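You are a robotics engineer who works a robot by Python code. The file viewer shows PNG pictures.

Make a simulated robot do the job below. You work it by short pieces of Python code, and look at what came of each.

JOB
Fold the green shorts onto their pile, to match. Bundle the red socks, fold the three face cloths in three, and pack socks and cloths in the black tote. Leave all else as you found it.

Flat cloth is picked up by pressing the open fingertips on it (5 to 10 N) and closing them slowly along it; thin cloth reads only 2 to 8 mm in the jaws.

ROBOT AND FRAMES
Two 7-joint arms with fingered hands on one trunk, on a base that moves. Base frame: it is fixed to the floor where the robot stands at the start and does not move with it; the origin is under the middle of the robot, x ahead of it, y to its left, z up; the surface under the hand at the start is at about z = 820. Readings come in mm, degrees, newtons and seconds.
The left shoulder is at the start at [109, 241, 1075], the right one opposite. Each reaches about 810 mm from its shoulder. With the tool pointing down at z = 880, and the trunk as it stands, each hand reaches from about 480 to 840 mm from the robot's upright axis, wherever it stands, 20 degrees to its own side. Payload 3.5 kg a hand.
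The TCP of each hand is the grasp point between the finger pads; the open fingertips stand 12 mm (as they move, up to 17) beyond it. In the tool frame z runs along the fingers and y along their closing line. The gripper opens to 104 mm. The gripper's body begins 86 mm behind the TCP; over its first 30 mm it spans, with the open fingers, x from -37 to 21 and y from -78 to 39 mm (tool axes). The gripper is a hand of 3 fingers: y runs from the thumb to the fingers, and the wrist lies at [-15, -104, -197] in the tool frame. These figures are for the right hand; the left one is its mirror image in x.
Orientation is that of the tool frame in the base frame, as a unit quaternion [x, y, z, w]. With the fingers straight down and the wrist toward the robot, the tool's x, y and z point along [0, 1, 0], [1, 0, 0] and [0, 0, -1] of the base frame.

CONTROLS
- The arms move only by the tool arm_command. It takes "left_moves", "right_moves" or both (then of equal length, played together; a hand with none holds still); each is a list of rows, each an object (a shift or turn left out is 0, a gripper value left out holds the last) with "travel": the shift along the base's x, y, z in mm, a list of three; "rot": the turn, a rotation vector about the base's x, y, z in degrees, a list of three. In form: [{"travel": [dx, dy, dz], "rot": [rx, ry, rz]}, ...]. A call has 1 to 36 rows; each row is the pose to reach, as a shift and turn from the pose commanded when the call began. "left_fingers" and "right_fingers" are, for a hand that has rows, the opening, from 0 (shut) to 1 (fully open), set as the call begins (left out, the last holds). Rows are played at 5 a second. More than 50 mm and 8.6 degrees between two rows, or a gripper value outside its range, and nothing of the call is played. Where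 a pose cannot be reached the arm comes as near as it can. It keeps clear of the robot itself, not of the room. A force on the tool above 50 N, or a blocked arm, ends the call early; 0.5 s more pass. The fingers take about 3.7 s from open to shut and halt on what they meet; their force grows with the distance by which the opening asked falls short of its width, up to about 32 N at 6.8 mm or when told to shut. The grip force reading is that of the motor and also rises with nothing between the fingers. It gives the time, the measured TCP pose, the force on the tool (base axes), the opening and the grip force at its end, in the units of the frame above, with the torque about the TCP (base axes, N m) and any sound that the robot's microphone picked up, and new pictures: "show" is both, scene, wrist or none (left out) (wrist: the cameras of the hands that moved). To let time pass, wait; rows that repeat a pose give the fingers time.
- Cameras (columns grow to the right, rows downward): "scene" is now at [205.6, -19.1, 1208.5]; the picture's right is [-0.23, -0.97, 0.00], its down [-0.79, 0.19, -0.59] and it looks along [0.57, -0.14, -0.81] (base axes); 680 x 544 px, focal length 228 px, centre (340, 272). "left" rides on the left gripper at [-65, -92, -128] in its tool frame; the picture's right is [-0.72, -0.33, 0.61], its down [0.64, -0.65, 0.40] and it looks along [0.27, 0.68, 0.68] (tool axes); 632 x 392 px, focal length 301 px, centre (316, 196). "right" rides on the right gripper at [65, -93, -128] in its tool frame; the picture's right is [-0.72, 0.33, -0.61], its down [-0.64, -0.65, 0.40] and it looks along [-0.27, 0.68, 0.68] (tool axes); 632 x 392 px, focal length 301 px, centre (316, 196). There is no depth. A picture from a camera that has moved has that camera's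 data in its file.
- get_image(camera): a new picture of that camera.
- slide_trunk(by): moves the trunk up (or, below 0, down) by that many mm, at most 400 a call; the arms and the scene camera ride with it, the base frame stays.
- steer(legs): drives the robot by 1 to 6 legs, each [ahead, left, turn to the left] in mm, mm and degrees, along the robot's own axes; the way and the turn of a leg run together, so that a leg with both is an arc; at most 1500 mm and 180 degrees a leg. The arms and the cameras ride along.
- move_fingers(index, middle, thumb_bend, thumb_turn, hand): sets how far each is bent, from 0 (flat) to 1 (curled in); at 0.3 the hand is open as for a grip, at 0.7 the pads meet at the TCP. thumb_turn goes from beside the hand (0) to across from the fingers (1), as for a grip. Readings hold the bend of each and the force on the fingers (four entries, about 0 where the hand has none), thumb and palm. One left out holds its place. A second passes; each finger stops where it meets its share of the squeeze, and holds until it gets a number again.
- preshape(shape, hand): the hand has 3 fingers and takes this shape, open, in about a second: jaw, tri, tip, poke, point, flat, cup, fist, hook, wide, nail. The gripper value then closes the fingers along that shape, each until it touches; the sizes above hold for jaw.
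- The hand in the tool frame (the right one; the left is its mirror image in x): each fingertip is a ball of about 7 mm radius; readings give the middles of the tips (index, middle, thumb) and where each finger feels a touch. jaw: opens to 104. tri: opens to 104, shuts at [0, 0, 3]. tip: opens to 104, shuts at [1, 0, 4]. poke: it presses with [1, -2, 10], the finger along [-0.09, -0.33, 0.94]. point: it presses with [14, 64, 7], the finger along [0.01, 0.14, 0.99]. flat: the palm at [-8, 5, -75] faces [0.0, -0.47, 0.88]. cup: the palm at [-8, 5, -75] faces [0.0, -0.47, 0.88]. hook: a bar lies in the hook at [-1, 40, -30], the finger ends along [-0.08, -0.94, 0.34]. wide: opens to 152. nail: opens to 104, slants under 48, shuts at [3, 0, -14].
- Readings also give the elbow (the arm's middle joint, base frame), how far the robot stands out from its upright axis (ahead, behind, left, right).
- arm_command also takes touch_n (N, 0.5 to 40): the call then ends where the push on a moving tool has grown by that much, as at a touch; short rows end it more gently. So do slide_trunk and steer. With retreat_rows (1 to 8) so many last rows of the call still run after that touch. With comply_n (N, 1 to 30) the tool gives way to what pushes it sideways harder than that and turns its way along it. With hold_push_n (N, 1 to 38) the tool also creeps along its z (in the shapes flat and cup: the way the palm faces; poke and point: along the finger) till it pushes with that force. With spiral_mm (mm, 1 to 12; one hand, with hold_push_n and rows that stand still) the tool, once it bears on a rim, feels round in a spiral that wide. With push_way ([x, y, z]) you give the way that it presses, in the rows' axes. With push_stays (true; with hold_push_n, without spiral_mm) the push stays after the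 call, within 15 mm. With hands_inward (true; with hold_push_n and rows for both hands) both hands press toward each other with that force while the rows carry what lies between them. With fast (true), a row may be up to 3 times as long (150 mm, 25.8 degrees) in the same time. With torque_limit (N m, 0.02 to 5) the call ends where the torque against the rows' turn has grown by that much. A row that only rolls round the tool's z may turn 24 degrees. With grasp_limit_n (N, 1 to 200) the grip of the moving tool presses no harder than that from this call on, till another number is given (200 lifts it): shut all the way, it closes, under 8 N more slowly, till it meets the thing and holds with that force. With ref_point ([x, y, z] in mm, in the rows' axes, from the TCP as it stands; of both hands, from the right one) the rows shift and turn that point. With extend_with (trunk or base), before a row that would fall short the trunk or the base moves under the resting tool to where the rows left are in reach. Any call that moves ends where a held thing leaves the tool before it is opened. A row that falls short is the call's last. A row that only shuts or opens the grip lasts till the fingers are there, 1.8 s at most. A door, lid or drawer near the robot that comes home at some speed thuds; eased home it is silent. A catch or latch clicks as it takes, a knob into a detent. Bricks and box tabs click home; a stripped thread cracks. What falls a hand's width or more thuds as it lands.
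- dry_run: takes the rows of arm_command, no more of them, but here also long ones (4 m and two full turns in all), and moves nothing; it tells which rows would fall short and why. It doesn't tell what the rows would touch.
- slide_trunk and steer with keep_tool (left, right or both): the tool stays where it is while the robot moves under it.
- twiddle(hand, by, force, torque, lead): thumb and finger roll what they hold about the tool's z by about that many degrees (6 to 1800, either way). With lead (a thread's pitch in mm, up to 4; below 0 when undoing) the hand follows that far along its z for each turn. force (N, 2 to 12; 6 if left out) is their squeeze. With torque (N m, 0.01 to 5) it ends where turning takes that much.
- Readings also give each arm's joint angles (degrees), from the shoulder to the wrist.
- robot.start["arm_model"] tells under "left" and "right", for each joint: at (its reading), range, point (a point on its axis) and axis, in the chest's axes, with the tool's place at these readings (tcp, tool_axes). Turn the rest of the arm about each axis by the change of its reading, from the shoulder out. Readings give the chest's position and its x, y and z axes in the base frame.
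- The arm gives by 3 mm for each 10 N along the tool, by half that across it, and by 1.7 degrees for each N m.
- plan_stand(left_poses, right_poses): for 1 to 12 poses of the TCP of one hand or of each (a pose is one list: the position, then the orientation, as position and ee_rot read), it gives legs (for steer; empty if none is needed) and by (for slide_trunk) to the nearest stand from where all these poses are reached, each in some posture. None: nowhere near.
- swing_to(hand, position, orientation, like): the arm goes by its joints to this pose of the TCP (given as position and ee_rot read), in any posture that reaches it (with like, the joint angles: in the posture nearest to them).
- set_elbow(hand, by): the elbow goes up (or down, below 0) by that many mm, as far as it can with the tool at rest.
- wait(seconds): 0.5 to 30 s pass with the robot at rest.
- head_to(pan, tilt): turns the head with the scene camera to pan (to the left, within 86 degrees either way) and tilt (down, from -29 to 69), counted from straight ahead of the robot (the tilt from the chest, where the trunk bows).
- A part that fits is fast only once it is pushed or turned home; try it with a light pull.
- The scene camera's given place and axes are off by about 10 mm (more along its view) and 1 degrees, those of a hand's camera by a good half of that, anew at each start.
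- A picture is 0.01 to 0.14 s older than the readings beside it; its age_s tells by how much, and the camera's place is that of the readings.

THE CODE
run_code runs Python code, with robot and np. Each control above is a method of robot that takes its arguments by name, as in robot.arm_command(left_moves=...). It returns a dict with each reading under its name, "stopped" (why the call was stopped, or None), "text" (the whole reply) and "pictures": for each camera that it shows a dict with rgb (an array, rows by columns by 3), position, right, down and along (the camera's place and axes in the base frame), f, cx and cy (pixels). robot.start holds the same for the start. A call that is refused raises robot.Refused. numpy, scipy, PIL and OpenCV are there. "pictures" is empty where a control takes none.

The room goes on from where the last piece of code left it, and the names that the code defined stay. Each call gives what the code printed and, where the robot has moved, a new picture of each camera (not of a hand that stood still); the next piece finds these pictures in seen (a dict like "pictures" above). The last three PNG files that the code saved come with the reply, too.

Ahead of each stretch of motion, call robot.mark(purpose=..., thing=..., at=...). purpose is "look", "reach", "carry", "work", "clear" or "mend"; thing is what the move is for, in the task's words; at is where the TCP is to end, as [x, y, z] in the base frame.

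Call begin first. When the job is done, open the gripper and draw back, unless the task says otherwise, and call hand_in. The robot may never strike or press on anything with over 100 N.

Request:
begin()

```text
The code runs in /workdir/runs/start0.
clock: 0.0
left_position: [567.1, 3.8, 939.5]
left_ee_rot: [0.707, 0.707, 0.0, 0.0]
left_ft_force: [0.0, 0.0, 0.0]
left_torque: [0.0, 0.0, 0.0]
left_width: 103.7
left_gripper_force: 0.0
left_shape: jaw
left_bend: [0.3, 0.3, 0.3, 0.97]
left_finger forces: [0.0, 0.0, 0.0, 0.1, 0.1, 0.0]
left_fingertips: [[-6.0, 57.6, 2.7], [10.9, 58.7, 3.9], [0.7, -58.7, 2.7]]
left_joint angles: [92.6, 10.3, -64.3, 98.7, 42.6, -105.9, 69.9]
left_elbow: [407.0, 269.0, 1025.0]
right_position: [414.7, -386.7, 1021.3]
right_ee_rot: [0.708, 0.706, 0.001, -0.002]
right_ft_force: [0.0, 0.0, 0.0]
right_torque: [0.0, 0.0, 0.0]
right_width: 103.7
right_gripper_force: 0.0
right_shape: jaw
right_bend: [0.3, 0.3, 0.3, 0.97]
right_finger forces: [0.0, 0.0, 0.0, 0.1, 0.1, 0.0]
right_fingertips: [[5.8, 58.4, 3.5], [-11.0, 59.3, 4.0], [-0.1, -59.0, 1.5]]
right_joint angles: [12.3, 83.1, 41.0, 130.6, -92.9, 94.7, -143.8]
right_elbow: [130.0, -542.0, 1056.0]
trunk travel left (down, up): [-174.0, 580.0]
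robot x, y, heading: [1.7, -1.4, -0.2]
stands out: [640.0, 240.0, 330.0, 610.0]
chest position: [90.1, 0.0, 1079.9]
chest axes: [[0.9682, 0.0, -0.2502], [0.0, 1.0, 0.0], [0.2502, 0.0, 0.9682]]
head pan, tilt: [-13.5, 54.2]
at 0 s; pictures: scene, right, left
```

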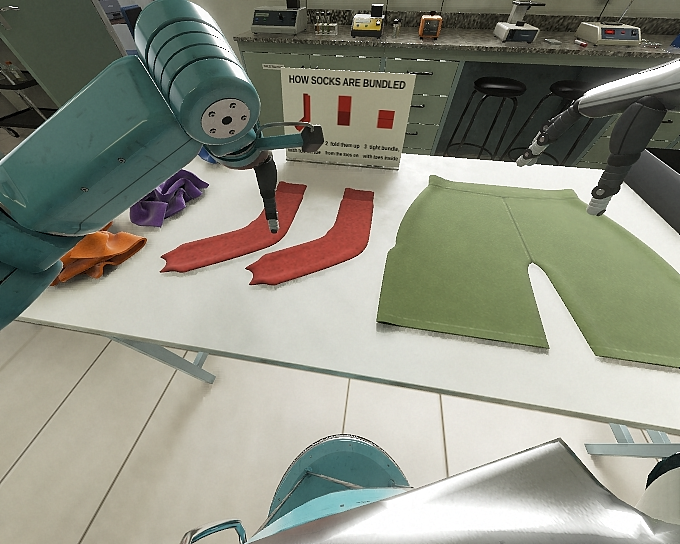

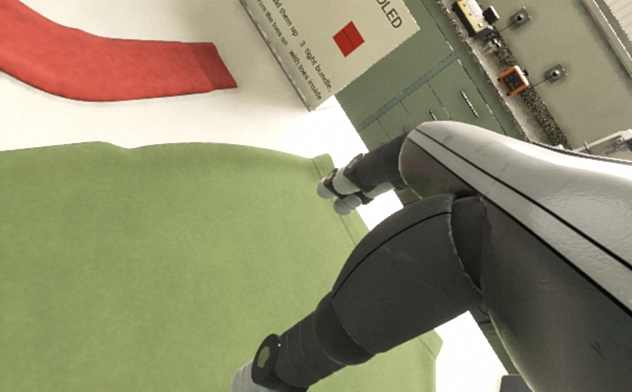

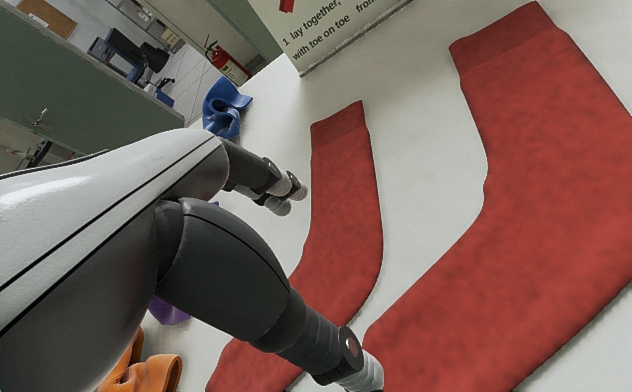

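```python
import os, json
from PIL import Image
print(os.getcwd())
s=robot.start
print(s.keys())
print(s['text'] if 'text' in s else '')
for k,v in s['pictures'].items():
    print(k,{a:b for a,b in v.items() if a!='rgb'})
print(json.dumps(s['arm_model'],default=str))
def up(p,box,sc,name):
    im=Image.fromarray(p['rgb'].astype(np.uint8)).crop(box)
    im=im.resize((int(im.width*sc),int(im.height*sc)),Image.LANCZOS); im.save(name); return name
up(s['pictures']['scene'],(260,50,440,190),6,'sign.png')
```

```text
/workdir/runs/start0
dict_keys(['stopped', 'text', 'clock', 'left_position', 'left_ee_rot', 'left_ft_force', 'left_torque', 'left_width', 'left_gripper_force', 'left_shape', 'left_bend', 'left_finger forces', 'left_fingertips', 'left_joint angles', 'left_elbow', 'right_position', 'right_ee_rot', 'right_ft_force', 'right_torque', 'right_width', 'right_gripper_force', 'right_shape', 'right_bend', 'right_finger forces', 'right_fingertips', 'right_joint angles', 'right_elbow', 'trunk travel left (down, up)', 'robot x, y, heading', 'stands out', 'chest position', 'chest axes', 'head pan, tilt', 'pictures', 'arm_model'])
clock: 0.0
left_position: [567.1, 3.8, 939.5]
left_ee_rot: [0.707, 0.707, 0.0, 0.0]
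left_ft_force: [0.0, 0.0, 0.0]
left_torque: [0.0, 0.0, 0.0]
left_width: 103.7
left_gripper_force: 0.0
left_shape: jaw
left_bend: [0.3, 0.3, 0.3, 0.97]
left_finger forces: [0.0, 0.0, 0.0, 0.1, 0.1, 0.0]
left_fingertips: [[-6.0, 57.6, 2.7], [10.9, 58.7, 3.9], [0.7, -58.7, 2.7]]
left_joint angles: [92.6, 10.3, -64.3, 98.7, 42.6, -105.9, 69.9]
left_elbow: [407.0, 269.0, 1025.0]
right_position: [414.7, -386.7, 1021.3]
right_ee_rot: [0.708, 0.706, 0.001, -0.002]
right_ft_force: [0.0, 0.0, 0.0]
right_torque: [0.0, 0.0, 0.0]
right_width: 103.7
right_gripper_force: 0.0
right_shape: jaw
right_bend: [0.3, 0.3, 0.3, 0.97]
right_finger forces: [0.0, 0.0, 0.0, 0.1, 0.1, 0.0]
right_fingertips: [[5.8, 58.4, 3.5], [-11.0, 59.3, 4.0], [-0.1, -59.0, 1.5]]
right_joint angles: [12.3, 83.1, 41.0, 130.6, -92.9, 94.7, -143.8]
right_elbow: [130.0, -542.0, 1056.0]
trunk travel left (down, up): [-174.0, 580.0]
robot x, y, heading: [1.7, -1.4, -0.2]
stands out: [640.0, 240.0, 330.0, 610.0]
chest position: [90.1, 0.0, 1079.9]
chest axes: [[0.9682, 0.0, -0.2502], [0.0, 1.0, 0.0], [0.2502, 0.0, 0.9682]]
head pan, tilt: [-13.5, 54.2]
scene {'position': array([ 205.6,  -19.1, 1208.5]), 'right': array([-0.2327, -0.9725,  0.    ]), 'down': array([-0.7886,  0.1887, -0.5852]), 'along': array([ 0.5691, -0.1362, -0.8109]), 'f': 228.1, 'cx': 340.0, 'cy': 272.0, 'age_s': 0.044}
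right {'position': array([ 321. , -321.9, 1151.4]), 'right': array([ 0.3271, -0.7213,  0.6106]), 'down': array([-0.654 , -0.6392, -0.4046]), 'along': array([ 0.6821, -0.2669, -0.6808]), 'f': 301.4, 'cx': 316.0, 'cy': 196.0, 'age_s': 0.027}
left {'position': array([ 475.4,  -60.8, 1068.3]), 'right': array([-0.3267, -0.7197, -0.6126]), 'down': array([-0.6539,  0.6401, -0.4032]), 'along': array([ 0.6824,  0.2689, -0.6798]), 'f': 301.4, 'cx': 316.0, 'cy': 196.0, 'age_s': 0.047}
{"left": {"at": [92.58, 10.34, -64.32, 98.72, 42.63, -105.89, 69.93], "range": [[-66.0, 170.0], [-23.0, 147.0], [-147.0, 147.0], [2.0, 144.0], [-164.0, 164.0], [-115.0, 115.0], [-172.0, 172.0]], "point": [[20.0, 173.5, 0.0], [20.0, 240.5, 0.0], [108.9, 256.8, 4.0], [320.5, 269.2, 26.0], [348.3, 189.9, 67.3], [346.7, 18.9, 148.4], [389.7, 18.9, 114.1]], "axis": [[0.0, -1.0, 0.0], [-0.0449, 0.0, 0.999], [-0.9828, -0.1796, -0.0442], [0.1182, -0.4263, -0.8968], [0.0085, 0.9035, -0.4284], [-0.5855, -0.3428, -0.7346], [-0.782, -0.0002, 0.6233]], "slides": [false, false, false, false, false, false, false], "tcp": [497.0, 3.8, -16.5], "tool_axes": [[0.0001, 1.0, 0.0004], [0.9684, -0.0002, 0.2494], [0.2494, 0.0004, -0.9684]]}, "right": {"at": [12.3, 83.05, 41.0, 130.59, -92.92, 94.7, -143.82], "range": [[-66.0, 170.0], [-23.0, 147.0], [-147.0, 147.0], [2.0, 144.0], [-164.0, 164.0], [-115.0, 115.0], [-172.0, 172.0]], "point": [[20.0, -173.5, 0.0], [20.0, -240.5, 0.0], [22.3, -330.3, -10.7], [45.0, -542.2, -12.7], [95.7, -513.2, 60.4], [178.6, -402.3, 189.5], [221.6, -402.2, 155.2]], "axis": [[0.0, -1.0, 0.0], [-0.977, 0.0, -0.213], [0.0258, -0.9927, -0.1182], [-0.8006, -0.0913, 0.5922], [0.4378, 0.5856, 0.6822], [-0.3677, 0.8091, -0.4585], [0.7818, 0.0019, -0.6236]], "slides": [false, false, false, false, false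, false, false], "tcp": [328.9, -386.7, 24.5], "tool_axes": [[0.0005, 1.0, 0.0037], [0.9685, -0.0014, 0.2491], [0.2491, 0.0034, -0.9685]]}}
at 0 s; pictures: sign.png
```

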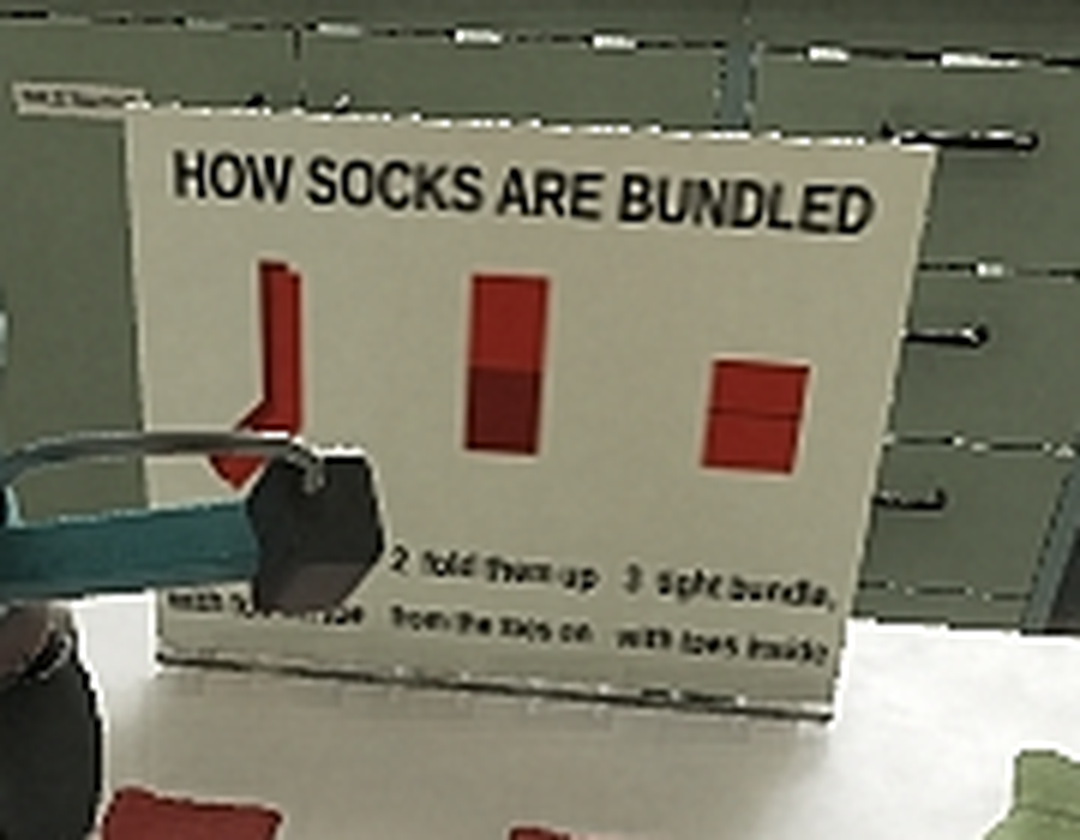

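```python
robot.mark(purpose="look", thing="pile of shorts and black tote", at=[414.7,-386.7,1021.3])
r=robot.head_to(pan=-55,tilt=42)
P_r=r['pictures']['scene']
print({a:b for a,b in P_r.items() if a!='rgb'})
up(P_r,(0,0,680,544),2,'a.png')
```

```text
{'position': array([ 180.3,  -77.7, 1227.3]), 'right': array([-0.8197, -0.5728,  0.    ]), 'down': array([-0.3836,  0.5488, -0.7427]), 'along': array([ 0.4255, -0.6088, -0.6696]), 'f': 228.1, 'cx': 340.0, 'cy': 272.0, 'age_s': 0.025}
at 1 s; pictures: scene, a.png
```

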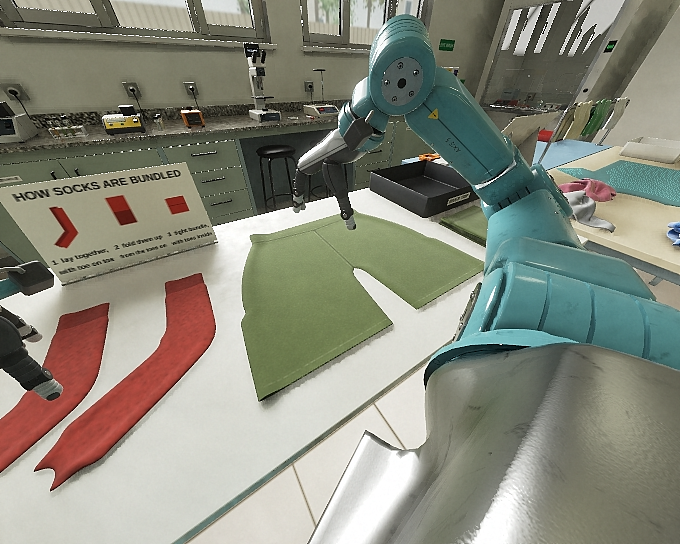

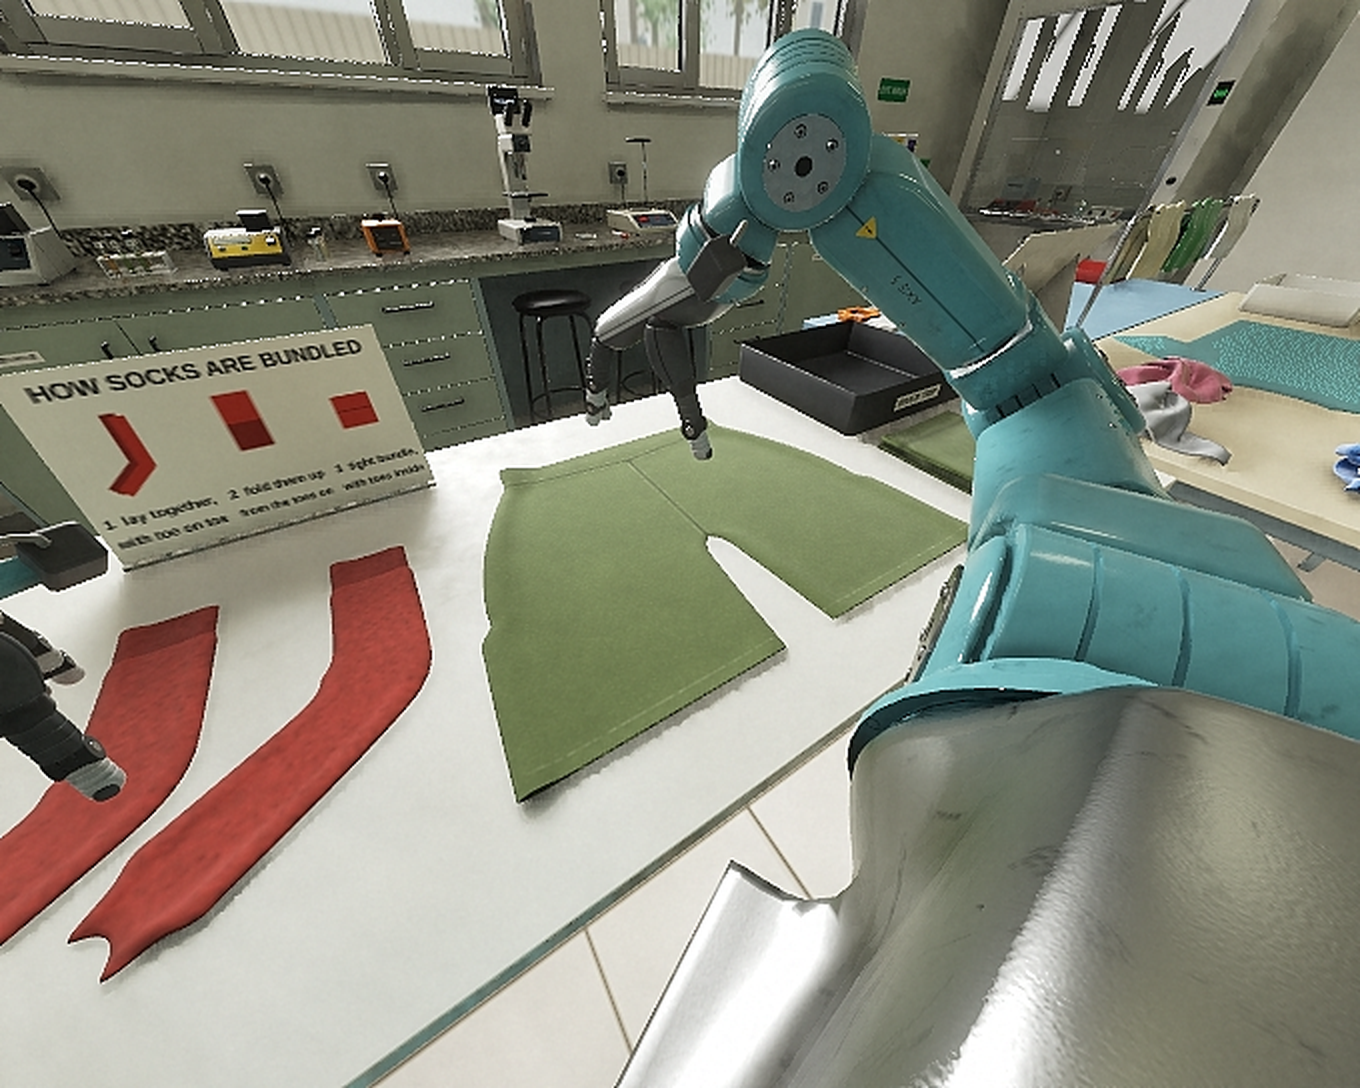

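```python
robot.mark(purpose="look", thing="face cloths", at=[567.1,3.8,939.5])
r=robot.head_to(pan=40,tilt=42)
P_l=r['pictures']['scene']
print({a:b for a,b in P_l.items() if a!='rgb'})
up(P_l,(0,0,680,544),2,'a.png')
```

```text
{'position': array([ 198.6,   61. , 1227.3]), 'right': array([ 0.6436, -0.7654,  0.    ]), 'down': array([-0.5124, -0.4309, -0.7428]), 'along': array([ 0.5685,  0.4781, -0.6695]), 'f': 228.1, 'cx': 340.0, 'cy': 272.0, 'age_s': 0.037}
at 4 s; pictures: scene, a.png
```

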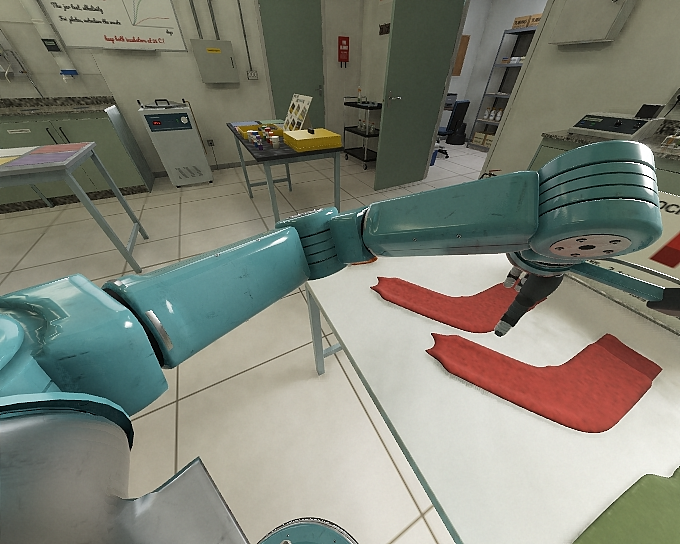

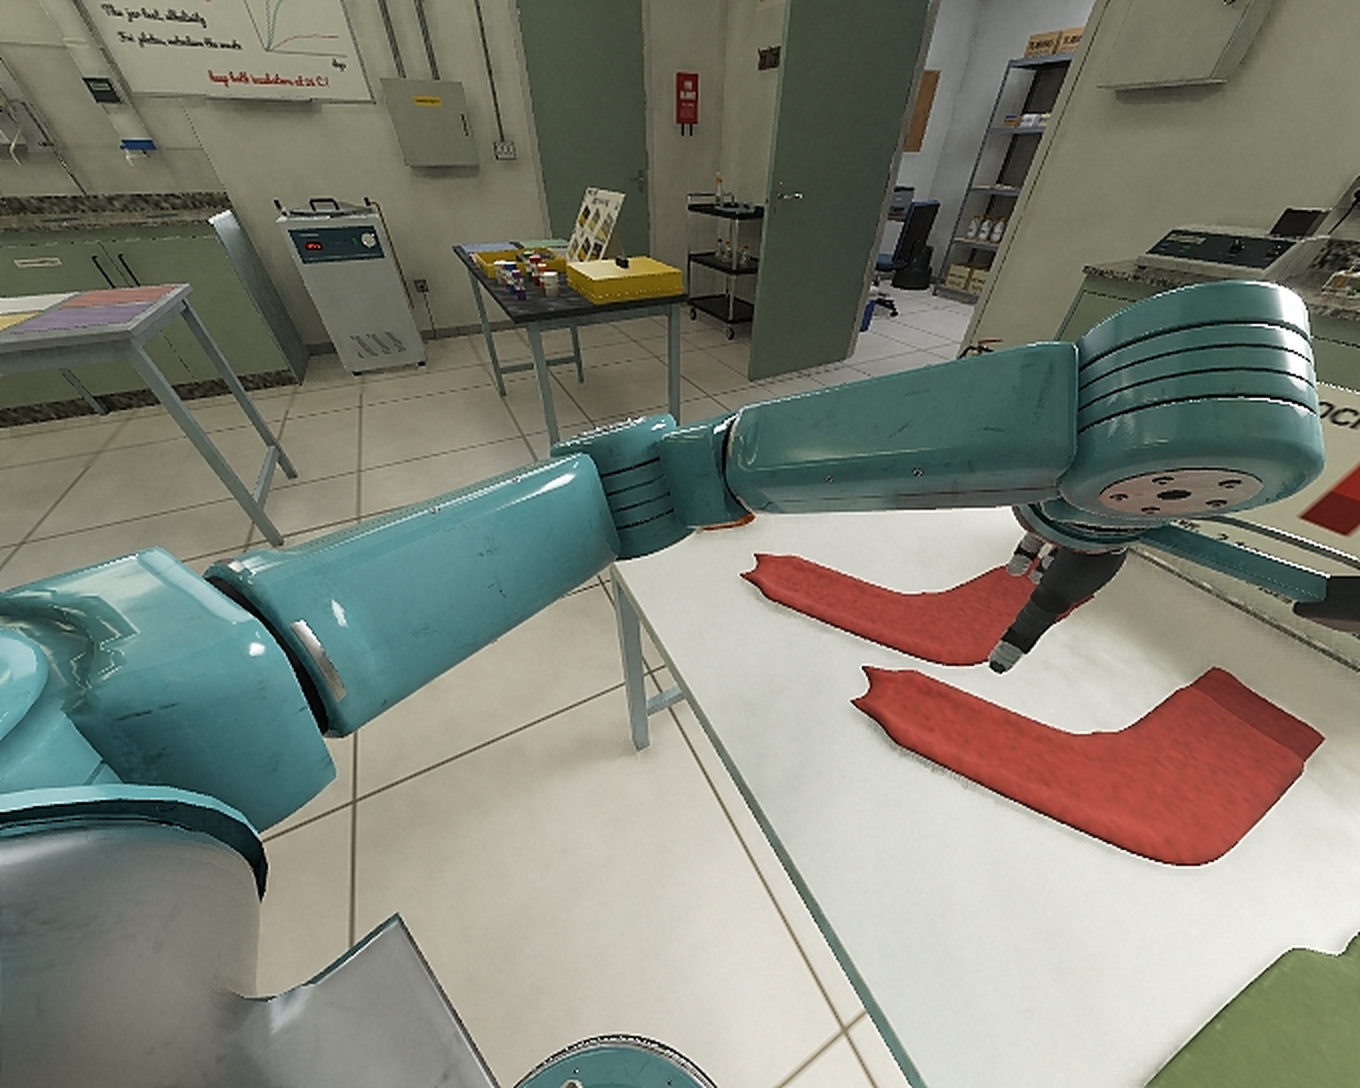

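```python
import cv2
from PIL import ImageDraw
from scipy.spatial.transform import Rotation as Rot, Slerp
TZ=820.
def ray(p,u,v):
    d=np.array(p['along'])+np.array(p['right'])*(u-p['cx'])/p['f']+np.array(p['down'])*(v-p['cy'])/p['f']
    return d/np.linalg.norm(d)
def bp(p,u,v,z=None):
    z=TZ if z is None else z
    d=ray(p,u,v); o=np.array(p['position']); return o+d*(z-o[2])/d[2]
def proj(p,X):
    X=np.asarray(X,float)-np.array(p['position'])
    z=X@np.array(p['along'])
    return np.stack([p['cx']+p['f']*(X@np.array(p['right']))/z,p['cy']+p['f']*(X@np.array(p['down']))/z],-1),z
def ortho(p,x0,x1,y0,y1,sc=1.,z=None,name=None,grid=50,pts=None):
    z=TZ if z is None else z
    H=int((x1-x0)*sc);W=int((y1-y0)*sc)
    xs=x1-(np.arange(H)+.5)/sc; ys=y1-(np.arange(W)+.5)/sc
    X=np.stack(np.meshgrid(xs,ys,indexing='ij')+(np.full((H,W),z),),-1) if isinstance(np.meshgrid(xs,ys),tuple) else np.stack(np.meshgrid(xs,ys,indexing='ij')+[np.full((H,W),z)],-1)
    uv,d=proj(p,X)
    uv[d<=1]=-10
    im=cv2.remap(p['rgb'].astype(np.uint8),uv[...,0].astype(np.float32)-.5,uv[...,1].astype(np.float32)-.5,cv2.INTER_CUBIC)
    if name:
        I=Image.fromarray(im).convert('RGBA'); ov=Image.new('RGBA',I.size,(0,0,0,0)); D=ImageDraw.Draw(ov)
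        if grid:
            for x in range(int(np.ceil(x0/grid)*grid),int(x1)+1,grid):
                D.line([(0,(x1-x)*sc),(W,(x1-x)*sc)],fill=(0,0,255,70)); D.text((2,(x1-x)*sc),str(x),fill=(255,0,255,255))
            for y in range(int(np.ceil(y0/grid)*grid),int(y1)+1,grid):
                D.line([((y1-y)*sc,0),((y1-y)*sc,H)],fill=(0,0,255,70)); D.text(((y1-y)*sc+2,2),str(y),fill=(255,0,255,255))
        for q in (pts or []):
            u=(y1-q[1])*sc;v=(x1-q[0])*sc; D.ellipse([u-3,v-3,u+3,v+3],outline=(255,255,0,255))
        Image.alpha_composite(I,ov).convert('RGB').save(name)
    return im
P0=s['pictures']['scene']
ortho(P0,200,1000,-900,700,0.9,name='a.png',grid=100)
ortho(P_r,200,1000,-1400,200,0.9,name='b.png',grid=100)
ortho(P_l,200,1000,-500,1100,0.9,name='c.png',grid=100)
```

```text
at 4 s; pictures: a.png, b.png, c.png
```

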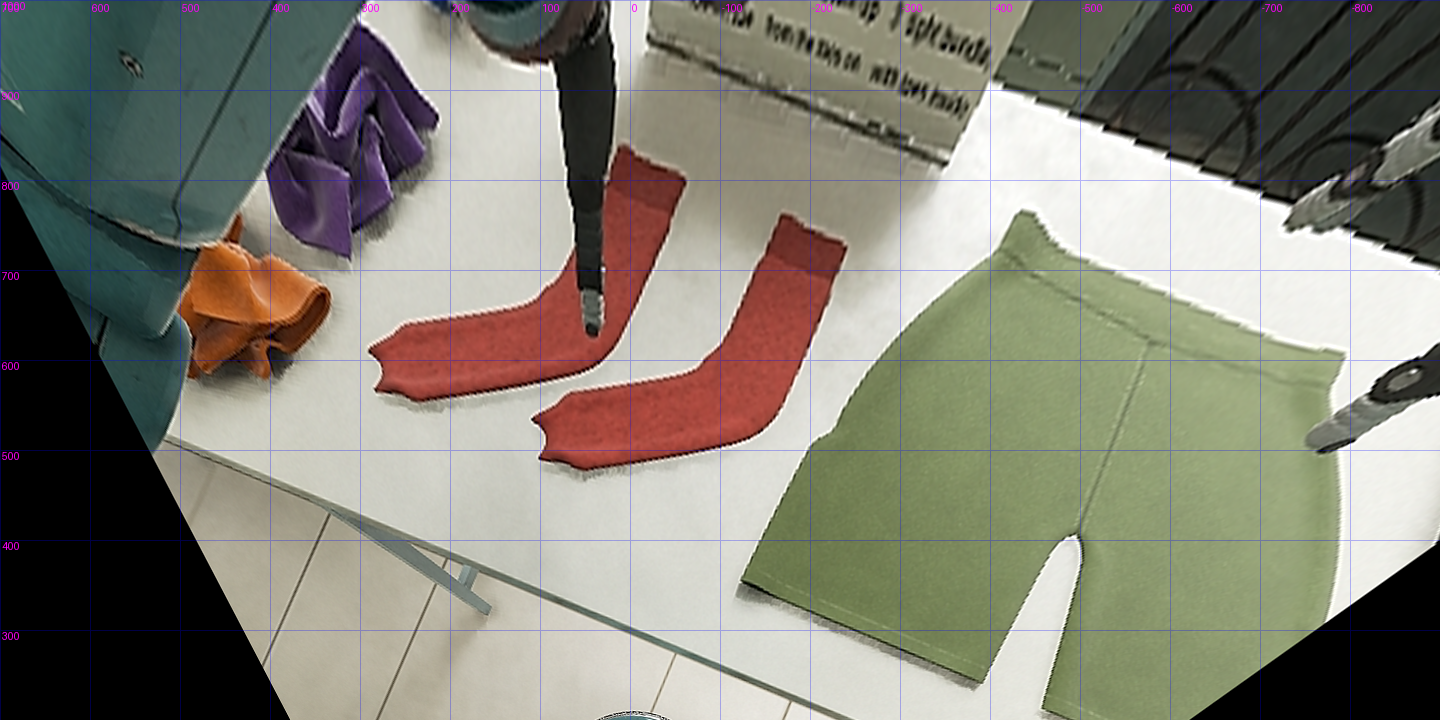

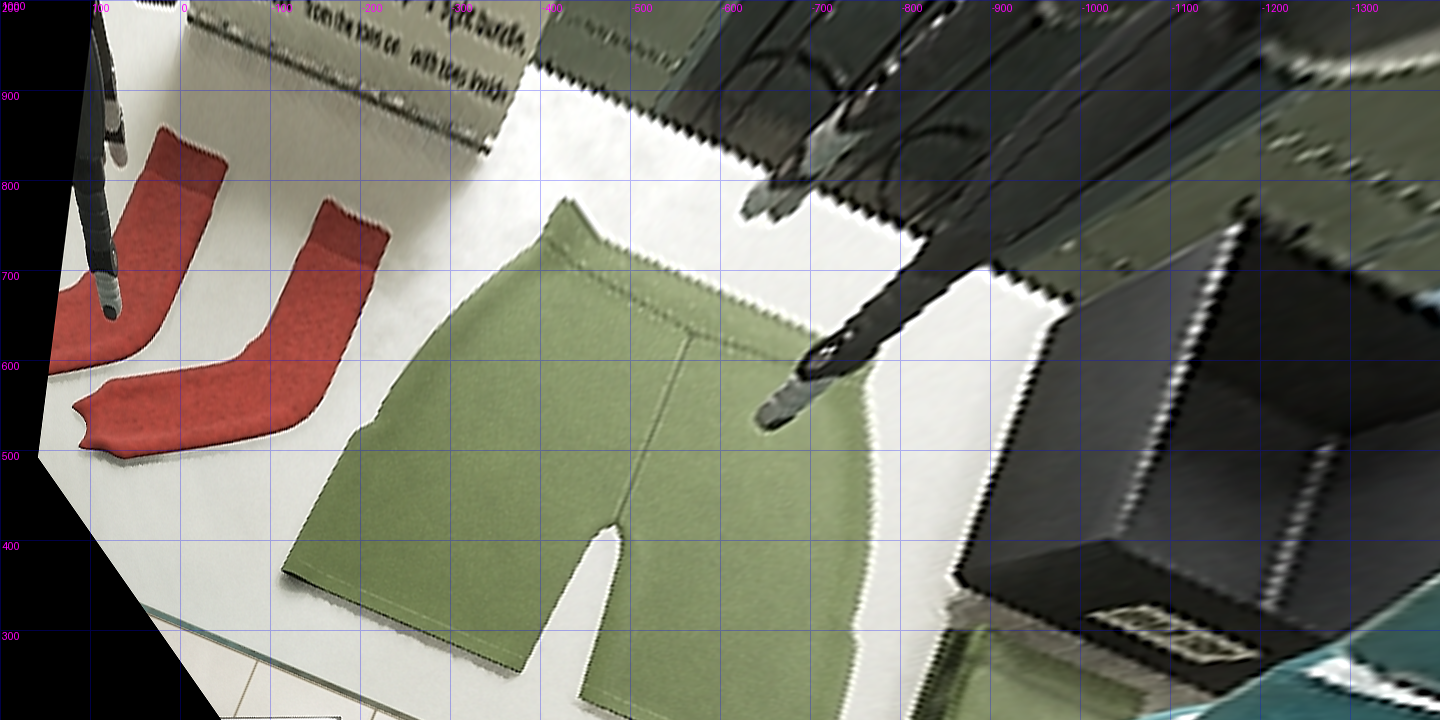

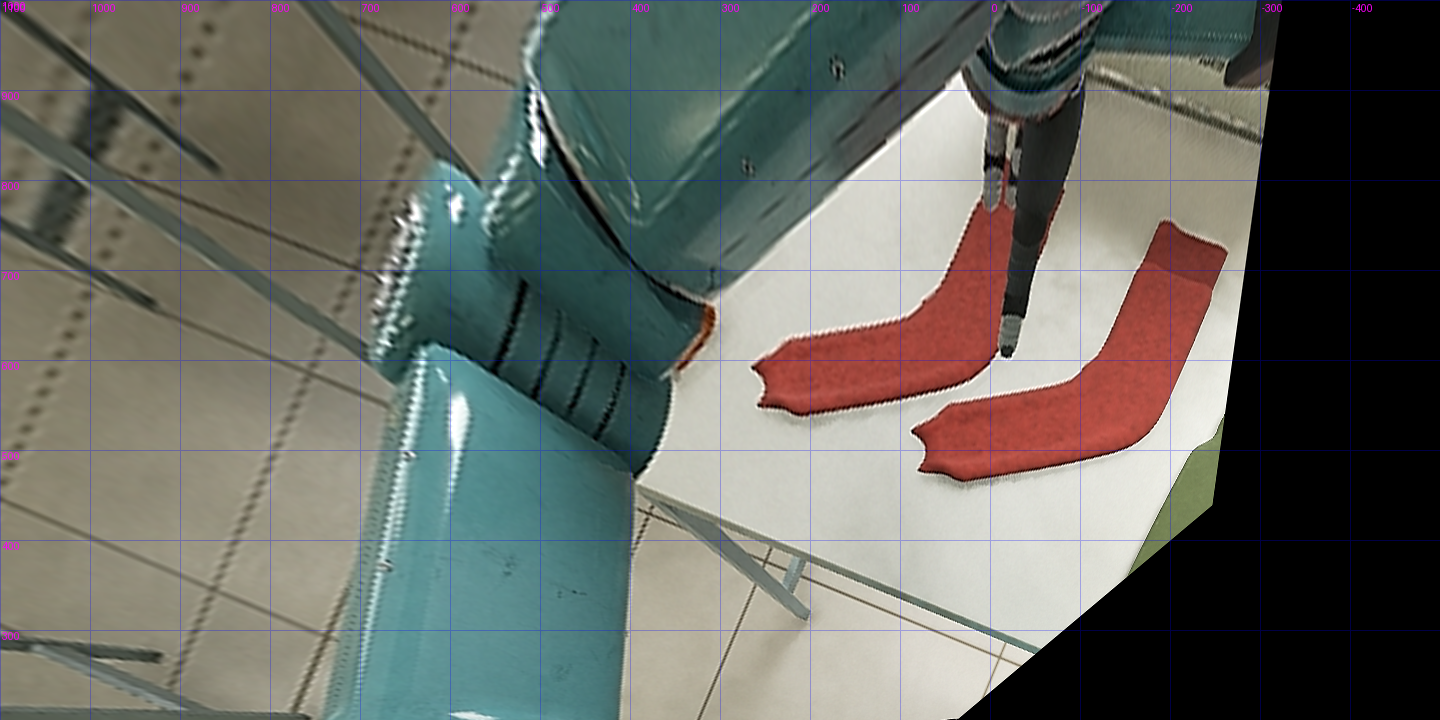

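```python
import pickle
def zoom(p,box,sc,name,step=10,pts=None):
    im=Image.fromarray(p['rgb'].astype(np.uint8)).crop(box)
    im=im.resize((int(im.width*sc),int(im.height*sc)),Image.BICUBIC).convert('RGBA')
    ov=Image.new('RGBA',im.size,(0,0,0,0)); D=ImageDraw.Draw(ov)
    if step:
        for u in range(int(np.ceil(box[0]/step)*step),box[2],step):
            D.line([((u-box[0])*sc,0),((u-box[0])*sc,im.height)],fill=(0,0,255,45)); D.text(((u-box[0])*sc+1,1),str(u),fill=(255,0,255,255))
        for v in range(int(np.ceil(box[1]/step)*step),box[3],step):
            D.line([(0,(v-box[1])*sc),(im.width,(v-box[1])*sc)],fill=(0,0,255,45)); D.text((1,(v-box[1])*sc+1),str(v),fill=(255,0,255,255))
    for q in (pts if pts is not None else []):
        u=(q[0]-box[0])*sc;v=(q[1]-box[1])*sc; D.ellipse([u-3,v-3,u+3,v+3],outline=(255,255,0,255))
    Image.alpha_composite(im,ov).convert('RGB').save(name)
def tips(r,h):
    R=Rot.from_quat(r[h+'_ee_rot']); return np.array(r[h+'_position'])+R.apply(np.array(r[h+'_fingertips']))
T=np.vstack([tips(s,'left'),tips(s,'right')])
print(T)
for P in (P0,P_r,P_l): print(proj(P,T)[0])
zoom(P0,(140,140,640,370),3,'a.png',20,proj(P0,T)[0])
zoom(P_r,(0,180,500,500),3,'b.png',20,proj(P_r,T)[0])
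zoom(P_l,(350,240,680,480),4,'c.png',20,proj(P_l,T)[0])
```

```text
[[ 624.7          -2.2         936.8       ]
 [ 625.8          14.7         935.6       ]
 [ 508.4           4.5         936.8       ]
 [ 473.1112031  -381.05024572 1017.7416818 ]
 [ 473.96291956 -397.85044788 1017.1691554 ]
 [ 355.69789928 -386.62690664 1019.8833956 ]]
[[283.06122271 187.90355648]
 [274.62100594 189.28705836]
 [285.2857582  227.87373108]
 [525.53270932 164.66351387]
 [534.10368757 163.40485277]
 [595.04004402 210.83548222]]
[[ 64.69570744 330.58233778]
 [ 49.79682354 338.95301827]
 [ 86.2495767  380.40178237]
 [306.38384267 209.51374913]
 [311.605015   206.48508443]
 [358.84567203 224.9856591 ]]
[[ 521.0221636   285.84981161]
 [ 510.18057367  281.72017669]
 [ 501.07306052  326.02976618]
 [1721.83428933  823.31588136]
 [1888.2893705   895.23258084]
 [7485.20949099 4562.69118048]]
at 4 s; pictures: a.png, b.png, c.png
```

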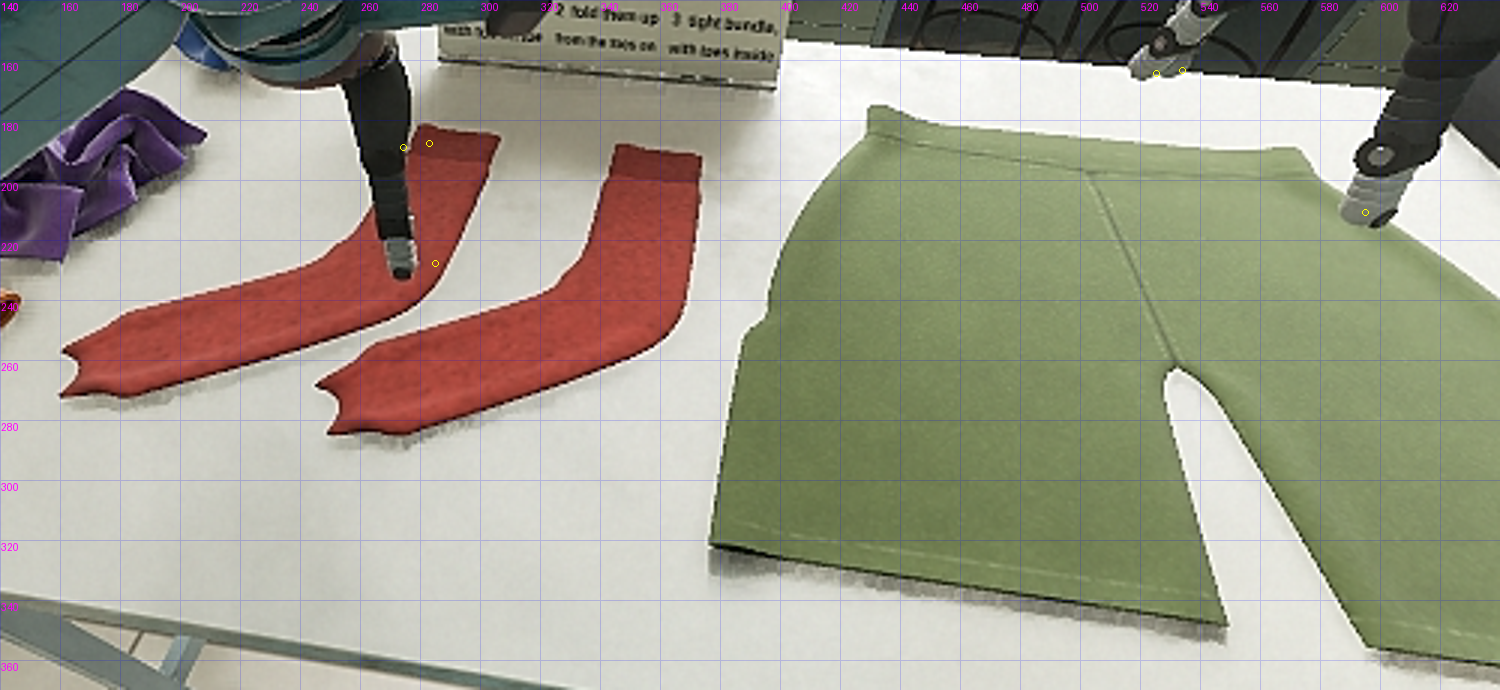

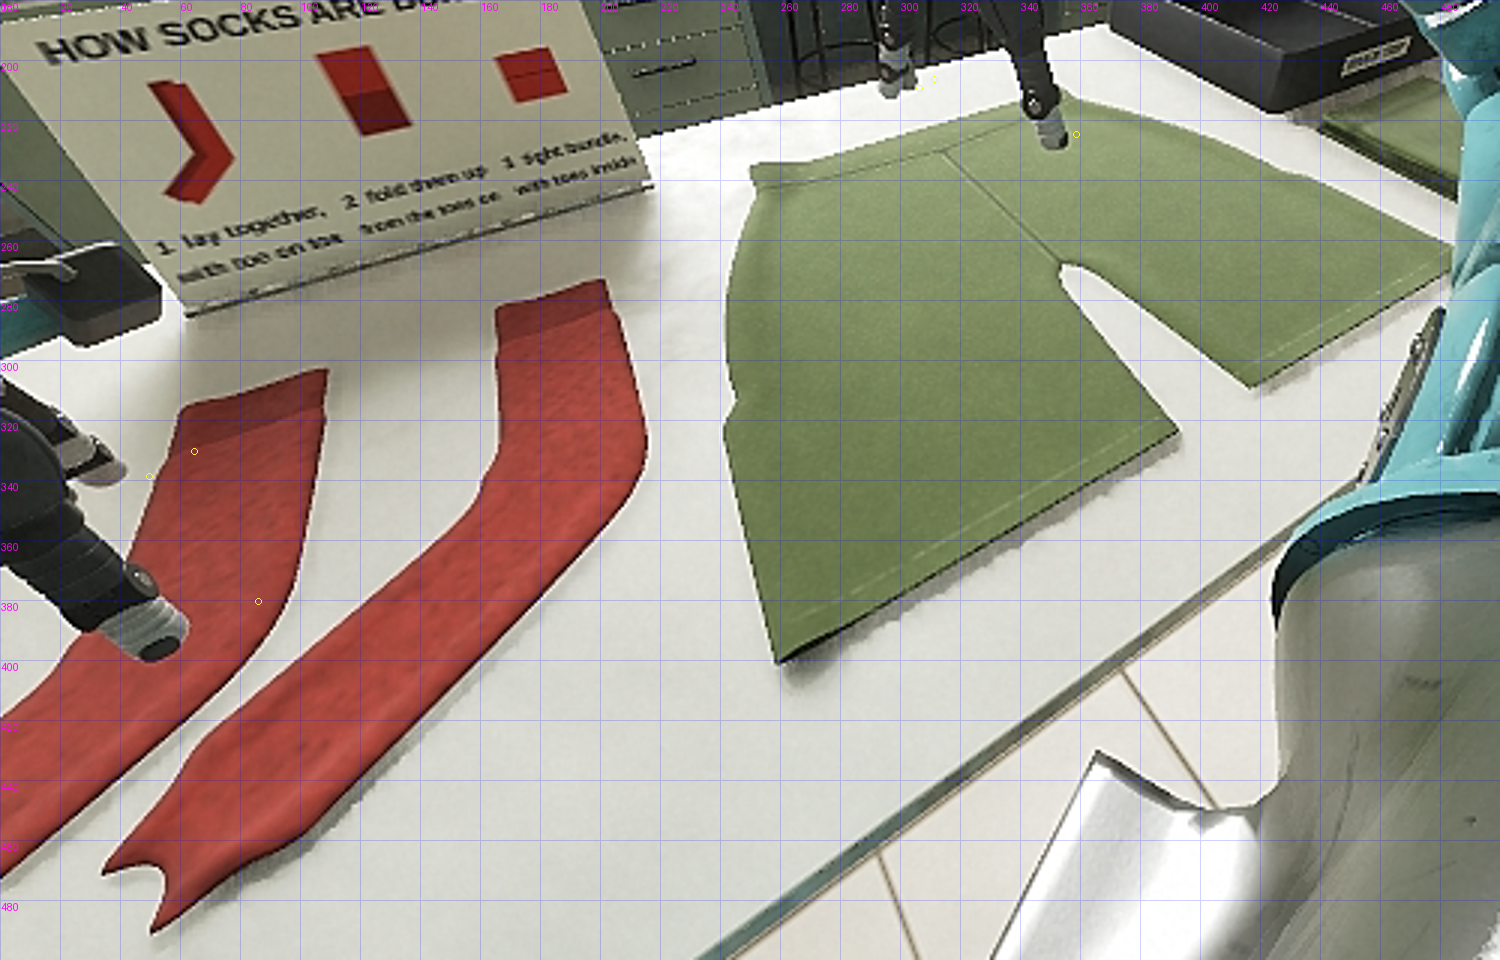

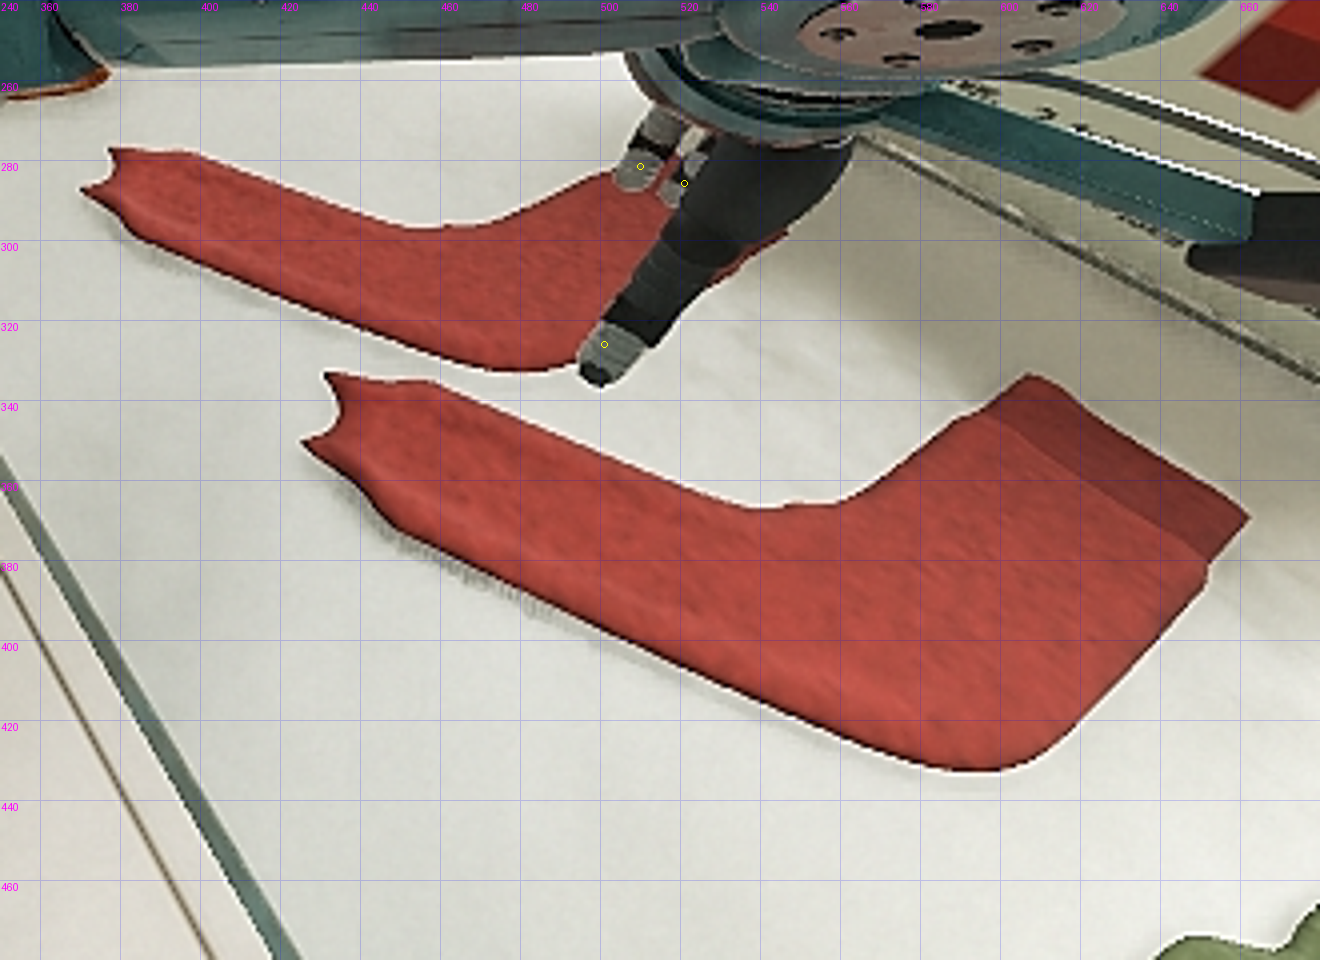

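```python
from scipy.optimize import least_squares
PL0=s['pictures']['left'];PR0=s['pictures']['right']
obs=[]
def add(P,cam,d):
    for k,v in d.items(): obs.append((P,cam,k,v))
add(P0,'scene',dict(Atf=(160.7,257),Atn=(160,272),Acl=(280,181.7),Acr=(306.7,185.7),Btf=(245,268),Btn=(249.3,284.7),Bcl=(345.3,188.3),Bcr=(374,192),hlo=(376.3,321.7),hli=(549.3,348.7),hri=(595.7,355.7),cr=(532.3,262),wl=(429.7,175.3),st=(503.3,197.3),sbl=(286,160),sbr=(398.7,170),T2=(274,228.3),T5=(595.3,208.3),T3=(521,162.7)))
add(P_r,'scene',dict(Acl=(60.3,316),Acr=(109.3,303),Btf=(34,471.3),Btn=(50.3,491.3),Bcl=(165.3,283),Bcr=(201.3,273),hlo=(259,401),hli=(393.3,323.7),hri=(417,309),cr=(354,267.7),wl=(250.3,235),st=(314.7,230.3),sbl=(62,285.7),sbr=(217.7,242.3),T2=(52.7,390.7),T5=(351,225),T3=(296.7,209.3)))
add(P_l,'scene',dict(Atf=(377.3,277),Atn=(370,287.3),Btf=(431.3,333.3),Btn=(425.3,350.5),Bcl=(607.5,333.8),Bcr=(662.5,369.3),T2=(500,330.5),T1=(508.5,283.8),T0=(519.3,287.5)))
add(PL0,'left',dict(Acl=(311,124),Acr=(361,100),Bcl=(448,45),Bcr=(535,1),sbl=(301,77)))
add(PR0,'right',dict(Bcl=(214,42),Bcr=(237,87),wl=(330,154),sbr=(311,110)))
def corr(P,c):
    M=np.stack([P['right'],P['down'],P['along']],1)
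    U,_,Vt=np.linalg.svd(M);M=U@Vt
    M2=M@Rot.from_rotvec(np.radians(c[3:6])).as_matrix()
    Q=dict(P);Q['position']=np.array(P['position'])+M@c[:3];Q['right'],Q['down'],Q['along']=M2.T
    return Q
known={'T%d'%i:T[i] for i in range(6)}
def fit(obs,known,zprior=None):
    names=sorted({o[2] for o in obs if o[2] not in known})
    cams=['scene','left','right']
    x0=np.concatenate([np.zeros(18)]+[bp(o[0],*o[3]) for o in [next(o for o in obs if o[2]==n) for n in names]])
    def res(x):
        C={c:x[6*i:6*i+6] for i,c in enumerate(cams)};X=dict(zip(names,x[18:].reshape(-1,3)));X.update(known)
        r=[]
        for P,c,k,uv in obs:
            r+=list((proj(corr(P,C[c]),X[k])[0]-uv)/(2. if k[0]=='T' else 0.7))
        r+=list(x[:6]/[10,10,15,1,1,1])+list(x[6:12]/[5,5,8,.6,.6,.6])+list(x[12:18]/[5,5,8,.6,.6,.6])
        for n in names: r.append((X[n][2]-826)/8)
        return np.array(r)
    o=least_squares(res,x0,loss='soft_l1');x=o.x
    return {c:x[6*i:6*i+6] for i,c in enumerate(cams)},dict(zip(names,x[18:].reshape(-1,3))),res(x)
np.set_printoptions(precision=1,suppress=True,linewidth=160)
CAL,X,rr=fit(obs,known)
print(CAL)
for k,v in X.items():print(k,v)
print(rr)
```

```text
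{'scene': array([10.4,  4.2, 17. ,  1.1,  0.6,  0.2]), 'left': array([ 1. ,  0.3, -6.4,  0.1,  0.2, -0. ]), 'right': array([ 2.7, -1.9,  5.5, -0. ,  0.3, -0.4])}
Acl [829.5  -9.9 827. ]
Acr [793.7 -81.2 824.2]
Atf [603.9 257.5 825.6]
Atn [562.7 251.4 824.3]
Bcl [ 751.5 -183.5  829.2]
Bcr [ 716.5 -254.4  826.8]
Btf [531.2  85.4 825.4]
Btn [488.1  78.6 825.7]
cr [ 406.5 -495.3  827. ]
hli [ 246.2 -388.7  827.3]
hlo [ 357.4 -134.4  826.6]
hri [ 219.7 -455.1  824.9]
sbl [946.6 -39.1 826.9]
sbr [ 816.2 -366.8  824.3]
st [ 617.  -587.5  824.8]
wl [ 755.8 -440.8  828.8]
[-0.  -0.1 -0.1  0.  -0.4 -0.5 -0.1  0.3  0.3  0.4 -0.7  0.   0.5 -0.5  0.1  0.7 -0.  -0.4 -0.1  0.1  0.1 -0.3 -0.1 -0.1  0.4  0.4  0.2  0.3 -0.2  0.  -0.8
 -0.7  0.  -0.2  0.   0.   0.5 -0.1  0.6 -0.  -0.4  0.  -0.3 -0.3  0.1 -0.1 -0.2 -0.2  0.2  0.3  0.2  0.3  0.1 -0.1  0.1  0.5  0.2  0.1 -0.1  1.2 -0.4 -0.2
  0.   0.1  0.4 -0.9  0.1  0.4  0.   0.   0.3  0.2 -0.   0.1  0.2  0.1 -0.2  0.1  0.1  0.2  0.5 -0.7 -0.6  0.5 -0.2 -0.4 -0.2 -0.1  0.   0.2 -0.2  0.2  0.2
 -0.2 -0.1  0.5  0.  -0.3  0.1 -0.1 -0.4  0.7  0.6 -0.9  0.5 -0.3 -0.5  0.4  1.   0.4  1.1  1.1  0.6  0.2  0.2  0.1 -0.8  0.1  0.4 -0.1  0.5 -0.4  0.7 -0.
  0.6 -0.7  0.1 -0.2 -0.  -0.2  0.4  0.1 -0.1 -0.   0.1  0.2  0.1 -0.1  0.1 -0.2 -0.2  0.3]
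at 4 s; pictures: none, as the robot has not moved
```

```python
def C(P,cam='scene'): return corr(P,CAL[cam])
e=[bp(C(P0),140,337.5),bp(C(P0),330,369),bp(C(P_r),232,500),bp(C(P_r),452,339.5),bp(C(P_l),350,353),bp(C(P_l),426,480)]
e=np.array(e);print(e)
a=np.polyfit(e[:,1],e[:,0],1);print(a,np.degrees(np.arctan(a[0])))
TH=-np.degrees(np.arctan(a[0]))
RT=Rot.from_euler('z',TH,degrees=True)
def t2b(p): 
    p=np.asarray(p,float); return RT.apply(p)
def b2t(p): return RT.inv().apply(np.asarray(p,float))
def Tcam(P):
    Q=dict(P)
    for k in ('position','right','down','along'): Q[k]=b2t(P[k])
    return Q
def TC(P,cam='scene'): return Tcam(C(P,cam))
print(b2t(e))
for k,v in X.items():print(k,b2t(v))
ortho(TC(P0),200,1100,-800,1000,0.8,z=825,name='a.png',grid=100)
ortho(TC(P_r),200,1100,-1400,400,0.8,z=825,name='b.png',grid=100)
zoom(P_r,(360,110,560,260),6,'c.png',0)
```

```text
[[ 426.6  257.   820. ]
 [ 302.   -40.2  820. ]
 [ 300.4  -41.5  820. ]
 [ 136.7 -424.9  820. ]
 [ 397.5  185.3  820. ]
 [ 320.     2.4  820. ]]
[  0.4 318.2] 23.070469977469042
[[ 291.7  403.6  820. ]
 [ 293.6   81.4  820. ]
 [ 292.6   79.6  820. ]
 [ 292.2 -337.3  820. ]
 [ 293.1  326.2  820. ]
 [ 293.4  127.6  820. ]]
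Acl [767.  315.9 827. ]
Acr [762.1 236.3 824.2]
Atf [454.7 473.5 825.6]
Atn [419.1 451.8 824.3]
Bcl [763.3 125.6 829.2]
Bcr [758.8  46.7 826.8]
Btf [455.3 286.7 825.4]
Btn [418.3 263.6 825.7]
cr [ 568.  -296.4  827. ]
hli [ 378.8 -261.2  827.3]
hlo [381.5  16.4 826.6]
hri [ 380.5 -332.6  824.9]
sbl [886.2 335.  826.9]
sbr [894.7 -17.6 824.3]
st [ 797.8 -298.8  824.8]
wl [ 868.1 -109.3  828.8]
at 4 s; pictures: a.png, b.png, c.png
```

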